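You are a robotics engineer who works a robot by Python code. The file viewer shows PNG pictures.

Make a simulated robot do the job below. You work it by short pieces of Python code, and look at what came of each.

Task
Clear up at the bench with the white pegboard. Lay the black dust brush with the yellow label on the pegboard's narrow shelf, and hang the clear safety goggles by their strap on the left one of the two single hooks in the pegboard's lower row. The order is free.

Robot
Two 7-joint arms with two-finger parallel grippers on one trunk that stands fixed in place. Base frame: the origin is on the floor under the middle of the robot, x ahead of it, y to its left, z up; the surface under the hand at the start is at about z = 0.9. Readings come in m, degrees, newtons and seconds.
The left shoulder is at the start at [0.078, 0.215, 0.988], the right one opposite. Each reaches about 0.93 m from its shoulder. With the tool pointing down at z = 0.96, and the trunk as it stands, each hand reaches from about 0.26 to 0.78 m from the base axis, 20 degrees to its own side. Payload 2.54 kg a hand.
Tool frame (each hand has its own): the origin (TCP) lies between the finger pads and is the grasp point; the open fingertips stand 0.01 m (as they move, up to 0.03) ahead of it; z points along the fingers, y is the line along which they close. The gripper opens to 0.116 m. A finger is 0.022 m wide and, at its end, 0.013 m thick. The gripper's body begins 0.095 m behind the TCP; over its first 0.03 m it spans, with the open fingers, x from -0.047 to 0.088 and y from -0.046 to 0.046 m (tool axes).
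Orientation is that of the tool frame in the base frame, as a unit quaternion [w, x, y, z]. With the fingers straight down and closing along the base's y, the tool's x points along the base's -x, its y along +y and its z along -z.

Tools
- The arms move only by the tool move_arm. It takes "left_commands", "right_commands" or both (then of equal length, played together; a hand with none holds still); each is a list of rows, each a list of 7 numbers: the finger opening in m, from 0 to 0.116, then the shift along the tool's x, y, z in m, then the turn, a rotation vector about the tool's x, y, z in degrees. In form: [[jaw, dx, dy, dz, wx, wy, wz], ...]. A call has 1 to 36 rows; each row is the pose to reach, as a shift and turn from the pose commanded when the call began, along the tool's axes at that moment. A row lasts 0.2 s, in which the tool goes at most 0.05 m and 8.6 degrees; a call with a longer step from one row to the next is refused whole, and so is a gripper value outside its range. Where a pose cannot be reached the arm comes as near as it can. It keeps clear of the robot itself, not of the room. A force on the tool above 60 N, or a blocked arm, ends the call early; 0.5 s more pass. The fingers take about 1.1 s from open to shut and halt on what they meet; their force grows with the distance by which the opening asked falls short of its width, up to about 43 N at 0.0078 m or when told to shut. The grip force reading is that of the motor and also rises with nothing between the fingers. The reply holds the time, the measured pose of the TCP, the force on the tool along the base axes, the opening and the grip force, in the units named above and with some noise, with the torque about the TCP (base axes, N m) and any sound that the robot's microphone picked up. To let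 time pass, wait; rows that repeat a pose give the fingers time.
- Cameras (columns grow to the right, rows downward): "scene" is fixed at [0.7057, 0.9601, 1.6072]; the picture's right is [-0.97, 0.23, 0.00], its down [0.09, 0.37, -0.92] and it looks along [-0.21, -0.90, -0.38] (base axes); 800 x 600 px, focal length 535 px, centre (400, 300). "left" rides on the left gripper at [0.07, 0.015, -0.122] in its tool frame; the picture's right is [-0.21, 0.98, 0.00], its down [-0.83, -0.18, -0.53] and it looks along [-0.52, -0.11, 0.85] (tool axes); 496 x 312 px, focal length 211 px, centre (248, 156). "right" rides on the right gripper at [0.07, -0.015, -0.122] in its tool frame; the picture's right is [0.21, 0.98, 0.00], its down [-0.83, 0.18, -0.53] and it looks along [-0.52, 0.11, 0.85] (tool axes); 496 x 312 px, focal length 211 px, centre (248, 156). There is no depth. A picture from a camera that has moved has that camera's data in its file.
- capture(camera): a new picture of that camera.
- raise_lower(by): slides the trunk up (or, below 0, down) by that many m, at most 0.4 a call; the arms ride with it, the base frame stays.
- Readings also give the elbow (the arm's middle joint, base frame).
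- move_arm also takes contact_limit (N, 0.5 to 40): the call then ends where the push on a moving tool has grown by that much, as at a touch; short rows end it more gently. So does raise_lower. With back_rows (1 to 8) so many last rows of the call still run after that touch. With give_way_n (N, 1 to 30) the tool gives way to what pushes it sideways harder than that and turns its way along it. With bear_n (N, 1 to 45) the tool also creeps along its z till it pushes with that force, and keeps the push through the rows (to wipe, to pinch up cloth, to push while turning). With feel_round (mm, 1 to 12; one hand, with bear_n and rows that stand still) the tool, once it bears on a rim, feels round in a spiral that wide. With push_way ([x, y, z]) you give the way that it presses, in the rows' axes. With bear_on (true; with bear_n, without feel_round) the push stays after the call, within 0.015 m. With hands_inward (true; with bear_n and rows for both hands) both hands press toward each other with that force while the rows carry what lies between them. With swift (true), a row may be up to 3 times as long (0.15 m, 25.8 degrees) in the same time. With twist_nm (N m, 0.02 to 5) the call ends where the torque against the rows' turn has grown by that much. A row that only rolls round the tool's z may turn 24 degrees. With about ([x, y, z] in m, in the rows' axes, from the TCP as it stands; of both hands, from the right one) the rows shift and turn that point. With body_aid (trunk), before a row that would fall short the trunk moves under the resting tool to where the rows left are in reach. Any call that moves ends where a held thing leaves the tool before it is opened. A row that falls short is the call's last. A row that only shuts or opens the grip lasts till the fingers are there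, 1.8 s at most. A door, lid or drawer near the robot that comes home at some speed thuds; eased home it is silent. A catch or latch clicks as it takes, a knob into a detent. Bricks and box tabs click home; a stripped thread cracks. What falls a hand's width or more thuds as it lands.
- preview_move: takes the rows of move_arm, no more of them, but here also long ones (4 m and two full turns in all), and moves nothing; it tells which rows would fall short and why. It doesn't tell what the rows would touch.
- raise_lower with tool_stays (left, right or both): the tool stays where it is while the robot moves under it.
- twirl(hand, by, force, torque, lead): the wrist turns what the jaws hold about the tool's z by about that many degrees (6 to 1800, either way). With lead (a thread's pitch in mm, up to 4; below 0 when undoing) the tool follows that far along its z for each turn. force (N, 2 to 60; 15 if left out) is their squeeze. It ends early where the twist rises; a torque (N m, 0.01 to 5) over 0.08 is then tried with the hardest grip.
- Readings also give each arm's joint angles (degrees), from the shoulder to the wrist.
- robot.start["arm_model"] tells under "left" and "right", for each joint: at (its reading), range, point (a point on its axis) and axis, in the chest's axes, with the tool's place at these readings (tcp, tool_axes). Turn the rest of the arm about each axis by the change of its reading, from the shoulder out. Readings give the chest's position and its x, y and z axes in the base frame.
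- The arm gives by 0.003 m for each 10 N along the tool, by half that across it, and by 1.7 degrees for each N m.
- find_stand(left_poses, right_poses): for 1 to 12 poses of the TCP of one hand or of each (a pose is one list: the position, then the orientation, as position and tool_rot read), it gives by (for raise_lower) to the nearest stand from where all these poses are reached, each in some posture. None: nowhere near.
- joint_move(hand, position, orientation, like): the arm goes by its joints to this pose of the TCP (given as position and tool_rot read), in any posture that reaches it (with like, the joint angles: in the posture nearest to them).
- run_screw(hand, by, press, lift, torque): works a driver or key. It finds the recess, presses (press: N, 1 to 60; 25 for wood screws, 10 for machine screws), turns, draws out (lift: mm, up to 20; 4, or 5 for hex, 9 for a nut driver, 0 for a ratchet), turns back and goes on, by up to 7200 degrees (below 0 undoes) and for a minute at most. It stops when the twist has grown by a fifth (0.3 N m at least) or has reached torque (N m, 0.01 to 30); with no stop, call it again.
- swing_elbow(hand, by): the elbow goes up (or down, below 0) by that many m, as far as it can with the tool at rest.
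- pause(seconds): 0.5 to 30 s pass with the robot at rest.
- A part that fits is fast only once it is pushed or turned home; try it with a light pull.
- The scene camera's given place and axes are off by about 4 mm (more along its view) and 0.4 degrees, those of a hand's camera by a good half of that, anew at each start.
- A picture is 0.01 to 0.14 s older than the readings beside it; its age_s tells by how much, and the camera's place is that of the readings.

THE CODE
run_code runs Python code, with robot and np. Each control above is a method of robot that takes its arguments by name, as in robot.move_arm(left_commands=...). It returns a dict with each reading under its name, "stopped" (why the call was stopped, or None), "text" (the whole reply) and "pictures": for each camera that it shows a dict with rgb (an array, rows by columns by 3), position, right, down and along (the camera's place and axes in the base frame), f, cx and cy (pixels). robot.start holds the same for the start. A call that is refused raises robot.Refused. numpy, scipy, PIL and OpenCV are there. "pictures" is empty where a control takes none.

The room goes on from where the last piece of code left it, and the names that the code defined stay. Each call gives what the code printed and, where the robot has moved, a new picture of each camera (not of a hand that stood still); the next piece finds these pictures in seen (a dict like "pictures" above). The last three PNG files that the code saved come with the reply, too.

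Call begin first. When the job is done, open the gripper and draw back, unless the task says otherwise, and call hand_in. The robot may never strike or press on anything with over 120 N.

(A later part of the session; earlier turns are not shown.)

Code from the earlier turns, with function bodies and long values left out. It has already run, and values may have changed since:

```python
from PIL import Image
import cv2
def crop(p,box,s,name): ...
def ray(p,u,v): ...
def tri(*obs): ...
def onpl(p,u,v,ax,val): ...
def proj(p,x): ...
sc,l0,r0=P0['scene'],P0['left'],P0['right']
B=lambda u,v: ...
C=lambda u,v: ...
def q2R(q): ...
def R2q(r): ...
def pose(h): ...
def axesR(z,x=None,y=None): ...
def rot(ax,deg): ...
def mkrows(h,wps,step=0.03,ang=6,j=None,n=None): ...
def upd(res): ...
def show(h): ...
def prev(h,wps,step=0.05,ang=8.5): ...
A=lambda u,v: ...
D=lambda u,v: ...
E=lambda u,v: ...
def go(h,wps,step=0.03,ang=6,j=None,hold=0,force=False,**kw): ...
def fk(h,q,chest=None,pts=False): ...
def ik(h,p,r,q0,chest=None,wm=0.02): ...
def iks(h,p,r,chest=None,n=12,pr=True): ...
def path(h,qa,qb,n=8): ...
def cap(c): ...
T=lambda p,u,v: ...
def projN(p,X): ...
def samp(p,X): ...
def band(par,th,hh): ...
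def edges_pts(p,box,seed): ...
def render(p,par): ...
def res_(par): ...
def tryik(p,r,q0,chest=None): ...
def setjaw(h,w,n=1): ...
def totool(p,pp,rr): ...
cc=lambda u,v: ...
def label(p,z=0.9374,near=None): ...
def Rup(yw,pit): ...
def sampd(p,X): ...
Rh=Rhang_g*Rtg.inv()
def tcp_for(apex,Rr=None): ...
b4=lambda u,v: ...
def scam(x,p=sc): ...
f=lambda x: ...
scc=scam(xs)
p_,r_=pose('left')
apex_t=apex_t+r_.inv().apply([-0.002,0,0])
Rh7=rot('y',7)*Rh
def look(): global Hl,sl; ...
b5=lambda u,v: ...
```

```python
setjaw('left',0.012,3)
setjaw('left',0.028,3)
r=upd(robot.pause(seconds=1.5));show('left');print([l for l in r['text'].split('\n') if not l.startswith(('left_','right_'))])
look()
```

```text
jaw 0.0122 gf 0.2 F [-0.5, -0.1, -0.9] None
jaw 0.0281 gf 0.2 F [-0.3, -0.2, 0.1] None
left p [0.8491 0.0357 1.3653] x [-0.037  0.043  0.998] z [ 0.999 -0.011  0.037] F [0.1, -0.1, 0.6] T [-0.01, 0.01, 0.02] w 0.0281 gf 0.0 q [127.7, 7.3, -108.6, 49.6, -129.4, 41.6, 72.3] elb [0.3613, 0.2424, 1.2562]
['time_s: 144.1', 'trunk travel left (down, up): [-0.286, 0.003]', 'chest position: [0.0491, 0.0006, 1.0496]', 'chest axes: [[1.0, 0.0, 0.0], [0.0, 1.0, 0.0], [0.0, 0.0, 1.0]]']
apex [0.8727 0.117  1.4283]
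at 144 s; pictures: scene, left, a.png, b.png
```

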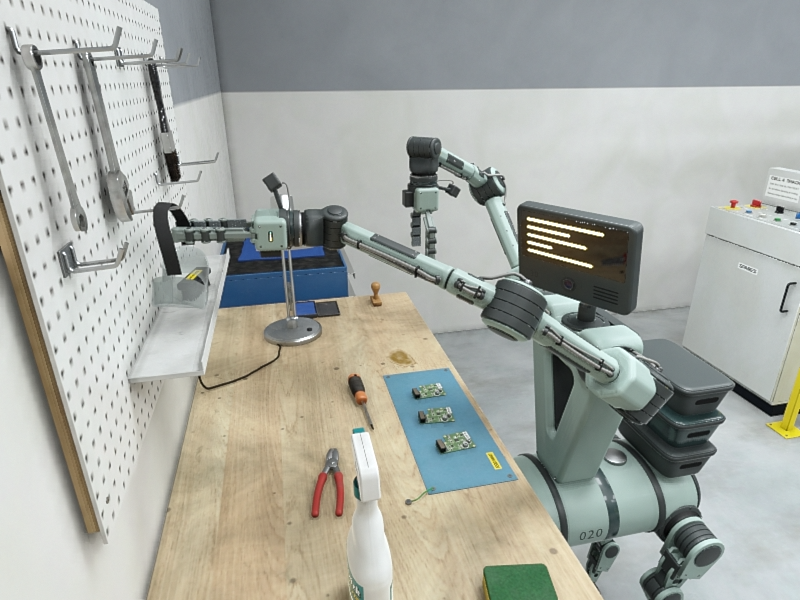

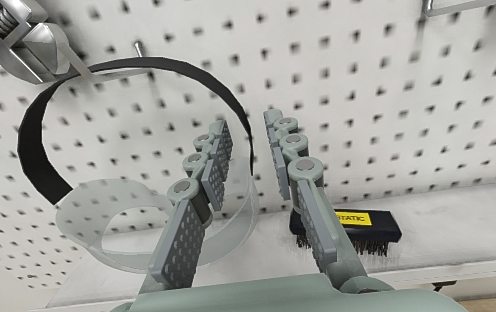

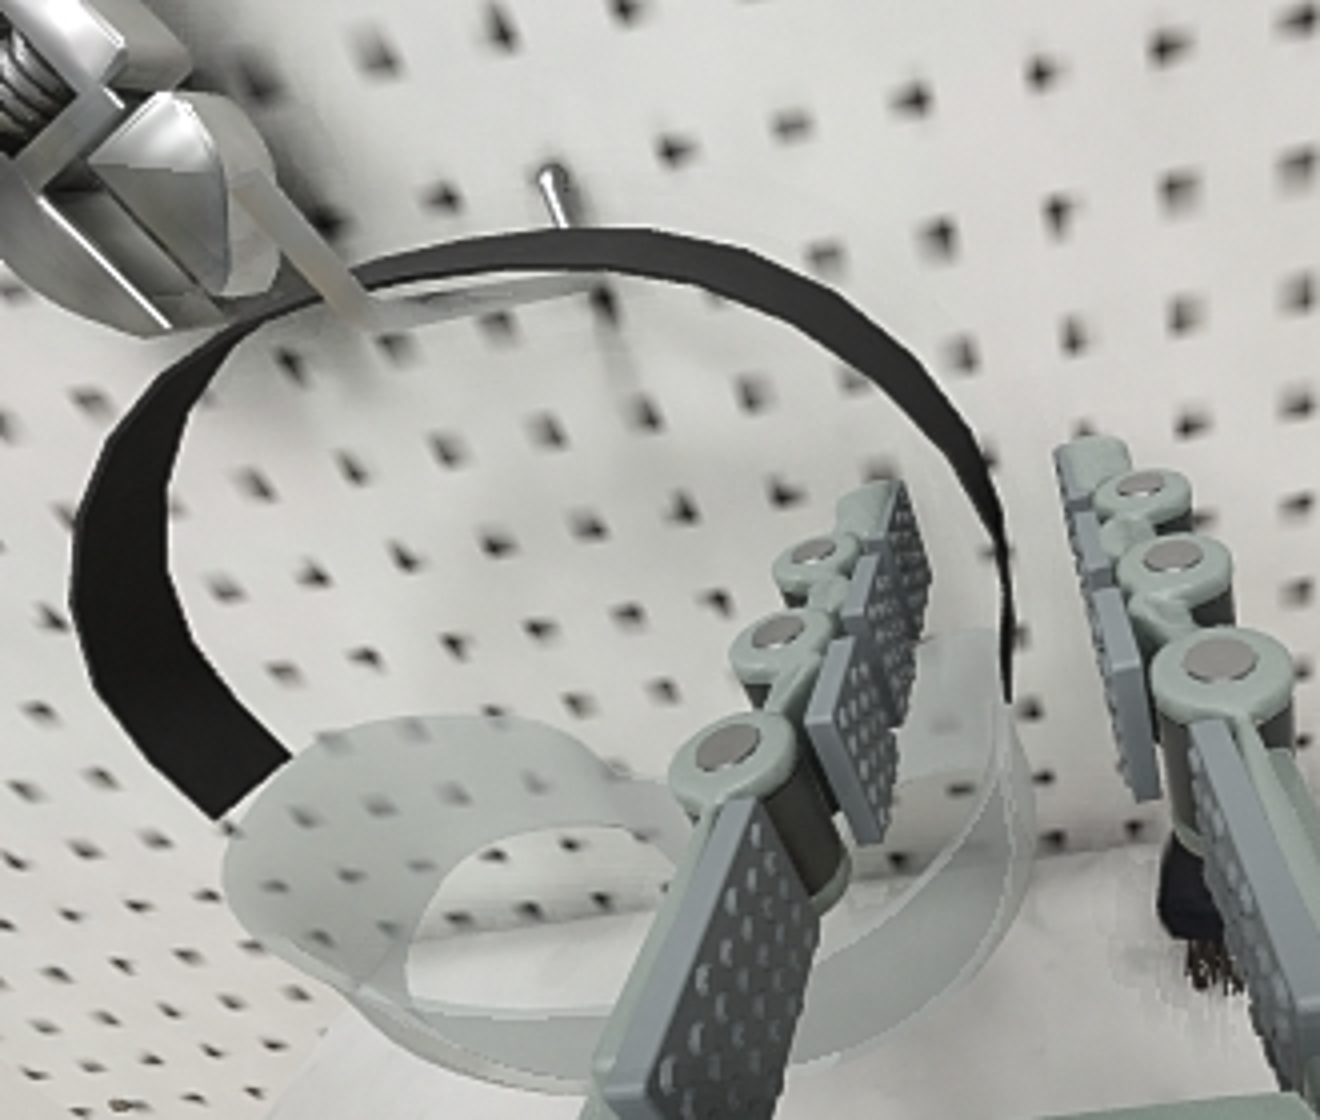

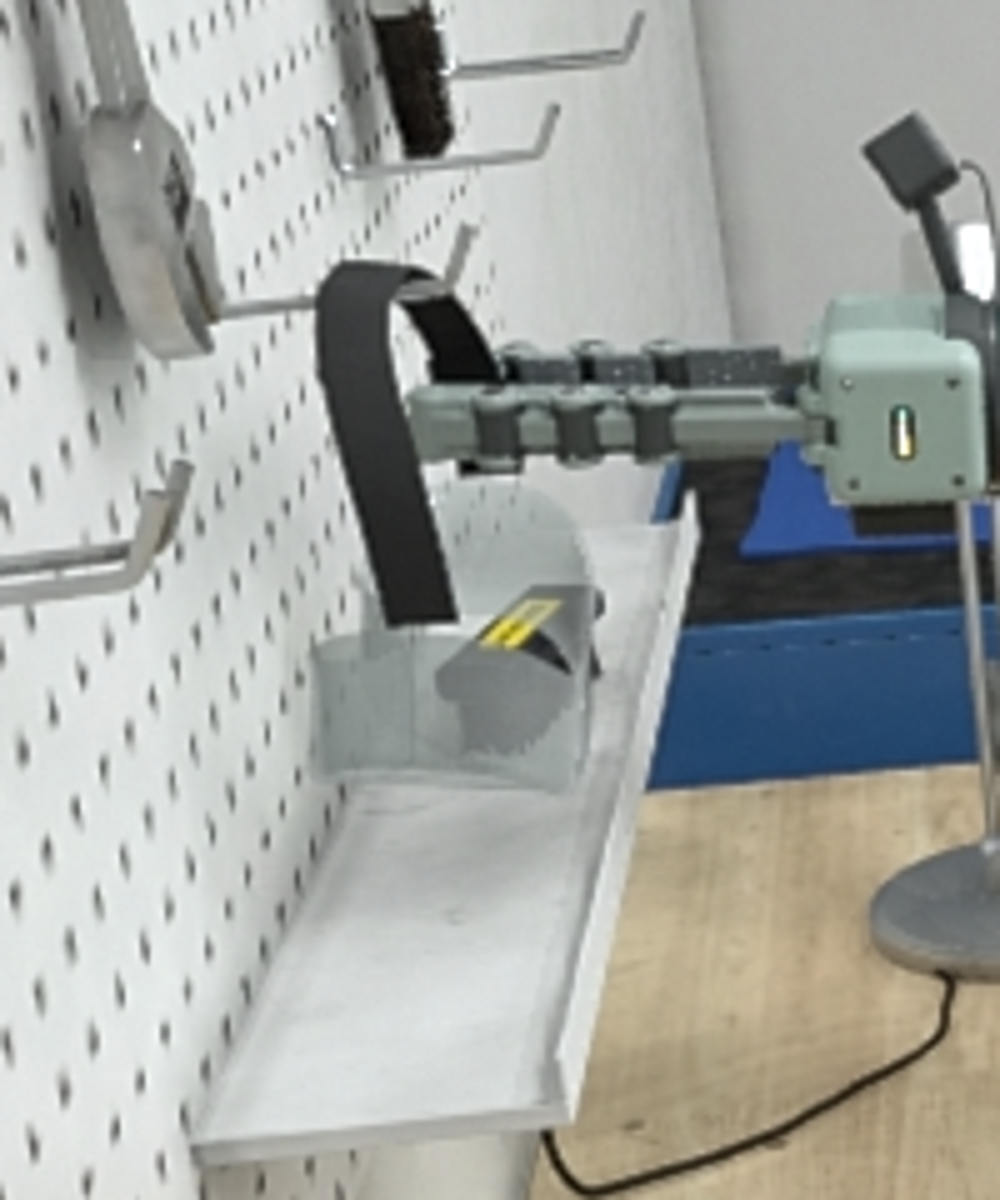

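```python
p_,r_=pose('left')
go('left',[(p_+[-0.06,0,0.002],r_)],step=0.006)
go('left',[(p_+[-0.13,0.02,0.0],r_)],step=0.015)
go('left',[([0.62,0.11,1.37],Rup(0,88))],step=0.025,j=0.116,hold=3)
s_a=cap('scene')
r=upd(robot.pause(seconds=8));print([l for l in r['text'].split('\n') if not l.startswith(('left_','right_'))])
Hl=cap('left');sl=cap('scene')
crop(Hl,(0,0,496,312),3,'a.png');crop(sl,(90,150,290,390),5,'b.png')
def df(a,b): return np.clip(np.abs(cv2.GaussianBlur(a['rgb'],(3,3),0).astype(int)-cv2.GaussianBlur(b['rgb'],(3,3),0).astype(int)).max(2)*3,0,255).astype(np.uint8)
Image.fromarray(np.hstack([df(sl,sc),df(sl,s_a)])).save('c.png')
```

```text
["left joints allow a turn about the tool's z of: [270.0, -120.0]"]
left p [0.7894 0.0361 1.3666] x [-0.039  0.044  0.998] z [ 0.999 -0.015  0.04 ] F [0.6, -0.5, -0.3] T [-0.01, 0.0, 0.0] w 0.0281 gf 0.1 q [132.9, 15.0, -107.5, 68.1, -133.4, 50.2, 79.5] elb [0.3314, 0.2874, 1.2803]
["left joints allow a turn about the tool's z of: [280.0, -120.0]"]
left p [0.7192 0.0551 1.3654] x [-0.038  0.043  0.998] z [ 0.999 -0.016  0.039] F [-0.1, 0.0, -0.1] T [-0.02, -0.01, 0.0] w 0.0281 gf 0.1 q [139.7, 23.2, -108.1, 85.5, -133.1, 57.2, 84.3] elb [0.2962, 0.3356, 1.2925]
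["left joints allow a turn about the tool's z of: [260.0, -140.0]"]
left p [0.6193 0.1112 1.3708] x [ 0.034 -0.006  0.999] z [ 0.999  0.    -0.034] F [-0.4, 0.6, 0.2] T [0.0, 0.01, 0.0] w 0.116 gf 0.2 q [150.0, 36.0, -106.3, 103.0, -122.2, 65.6, 77.3] elb [0.2285, 0.4047, 1.3009]
['time_s: 158.5', 'trunk travel left (down, up): [-0.286, 0.003]', 'chest position: [0.0484, -0.0004, 1.0496]', 'chest axes: [[1.0, 0.0, 0.0], [0.0, 1.0, 0.0], [0.0, 0.0, 1.0]]']
at 159 s; pictures: scene, left, a.png, b.png, c.png
```

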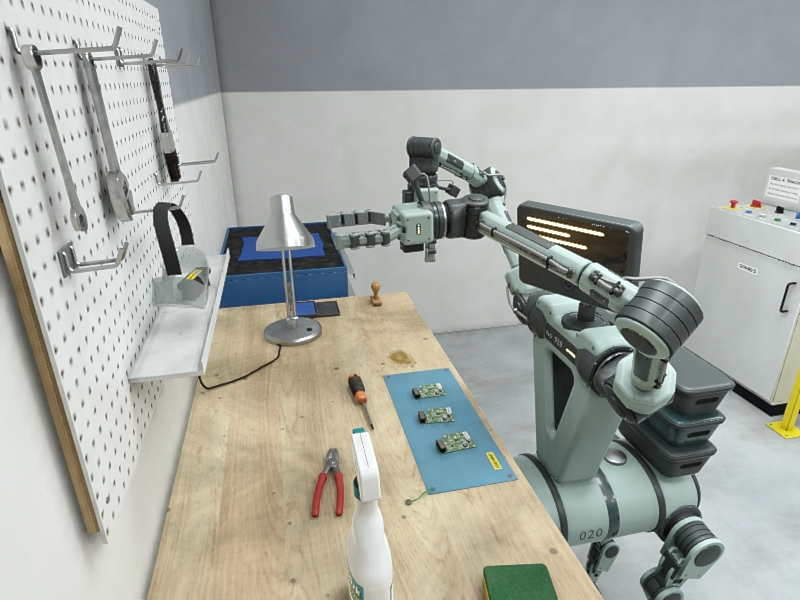

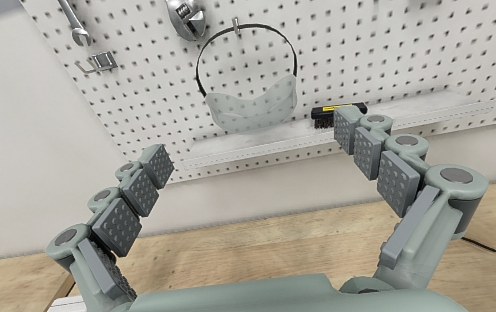

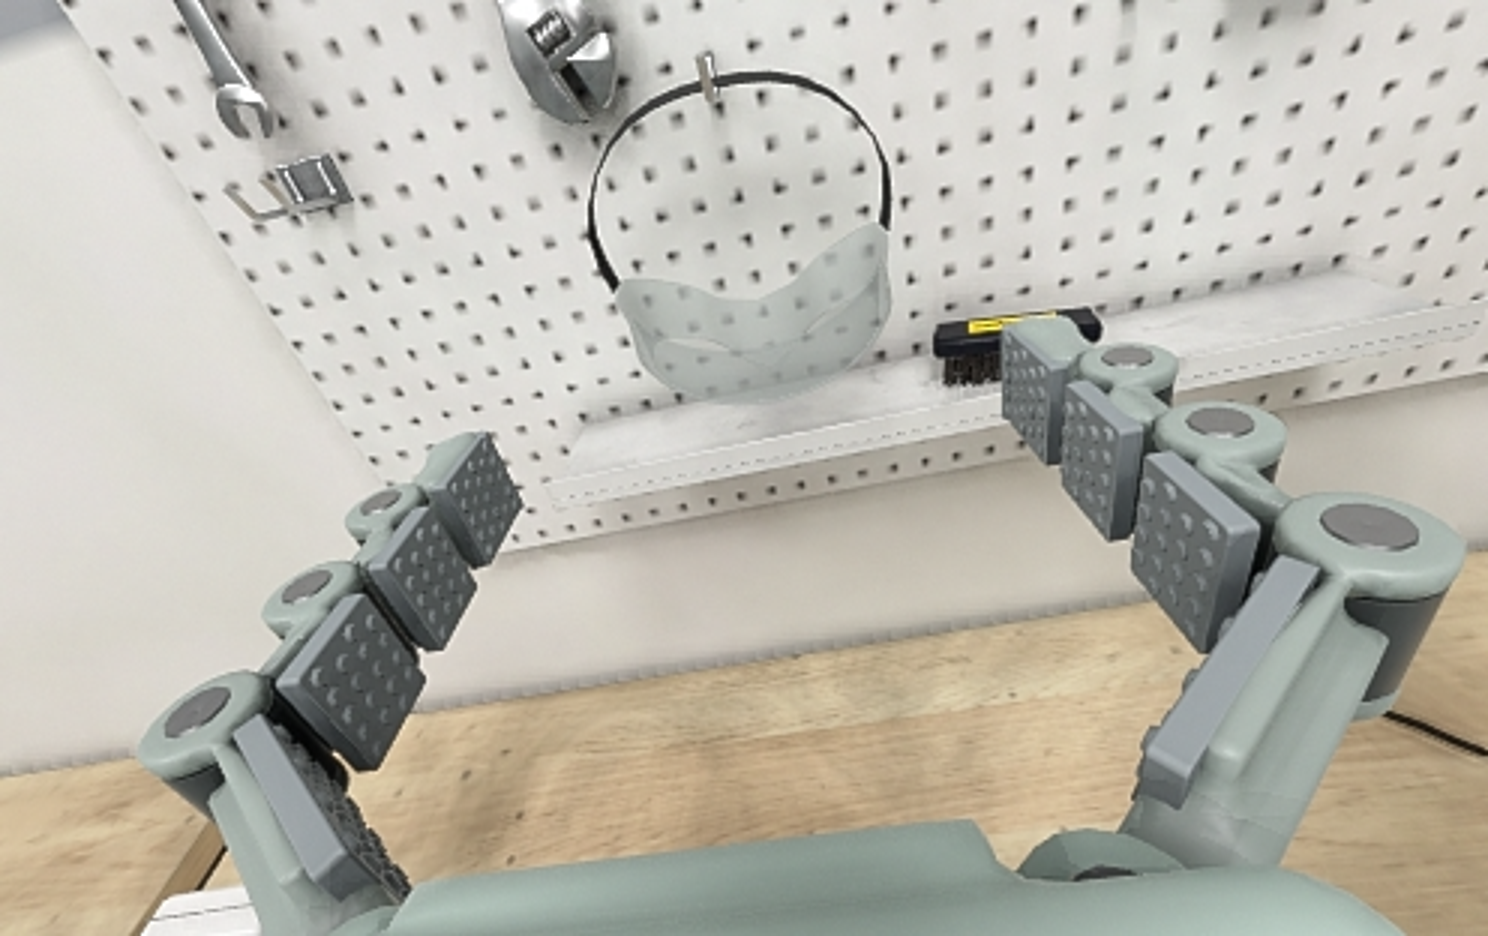

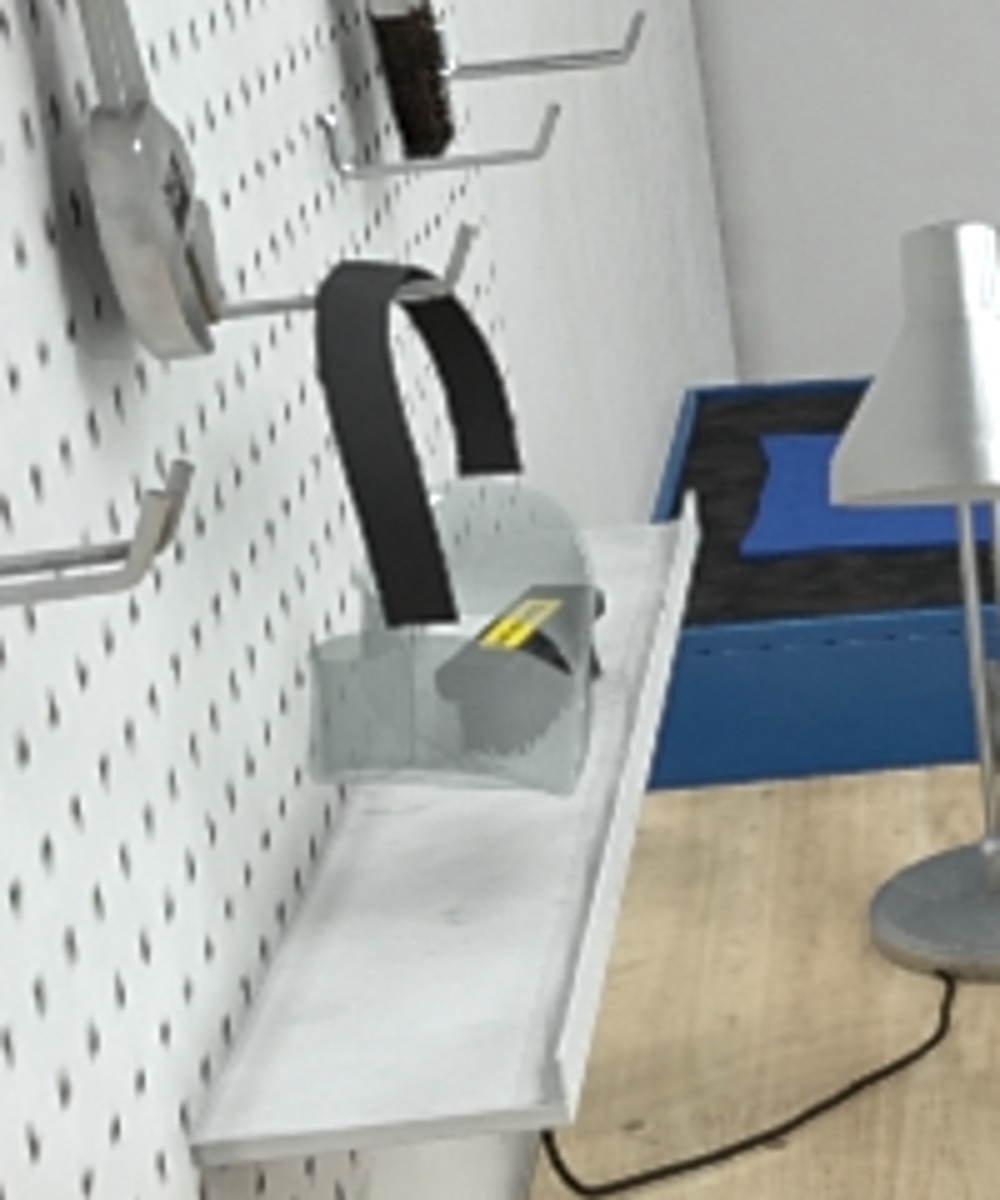

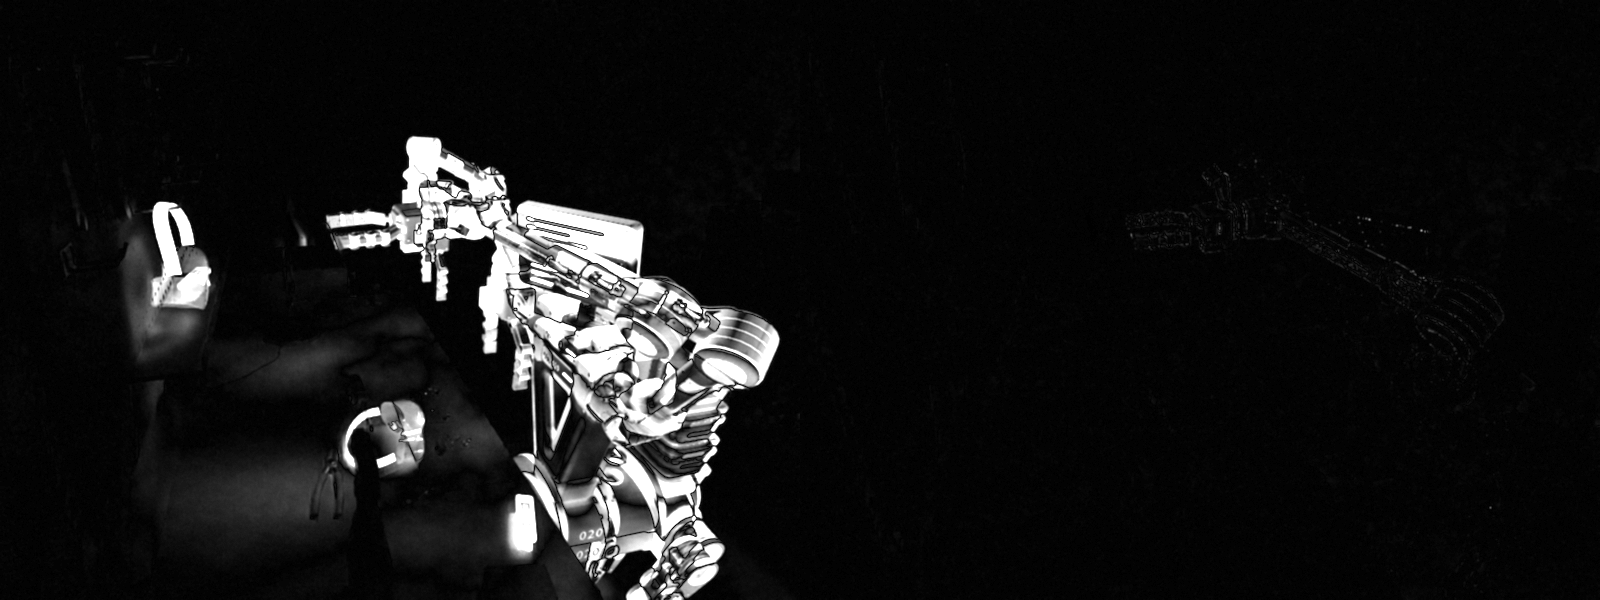

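Request:
hand_in()

```text
Handed in.
```

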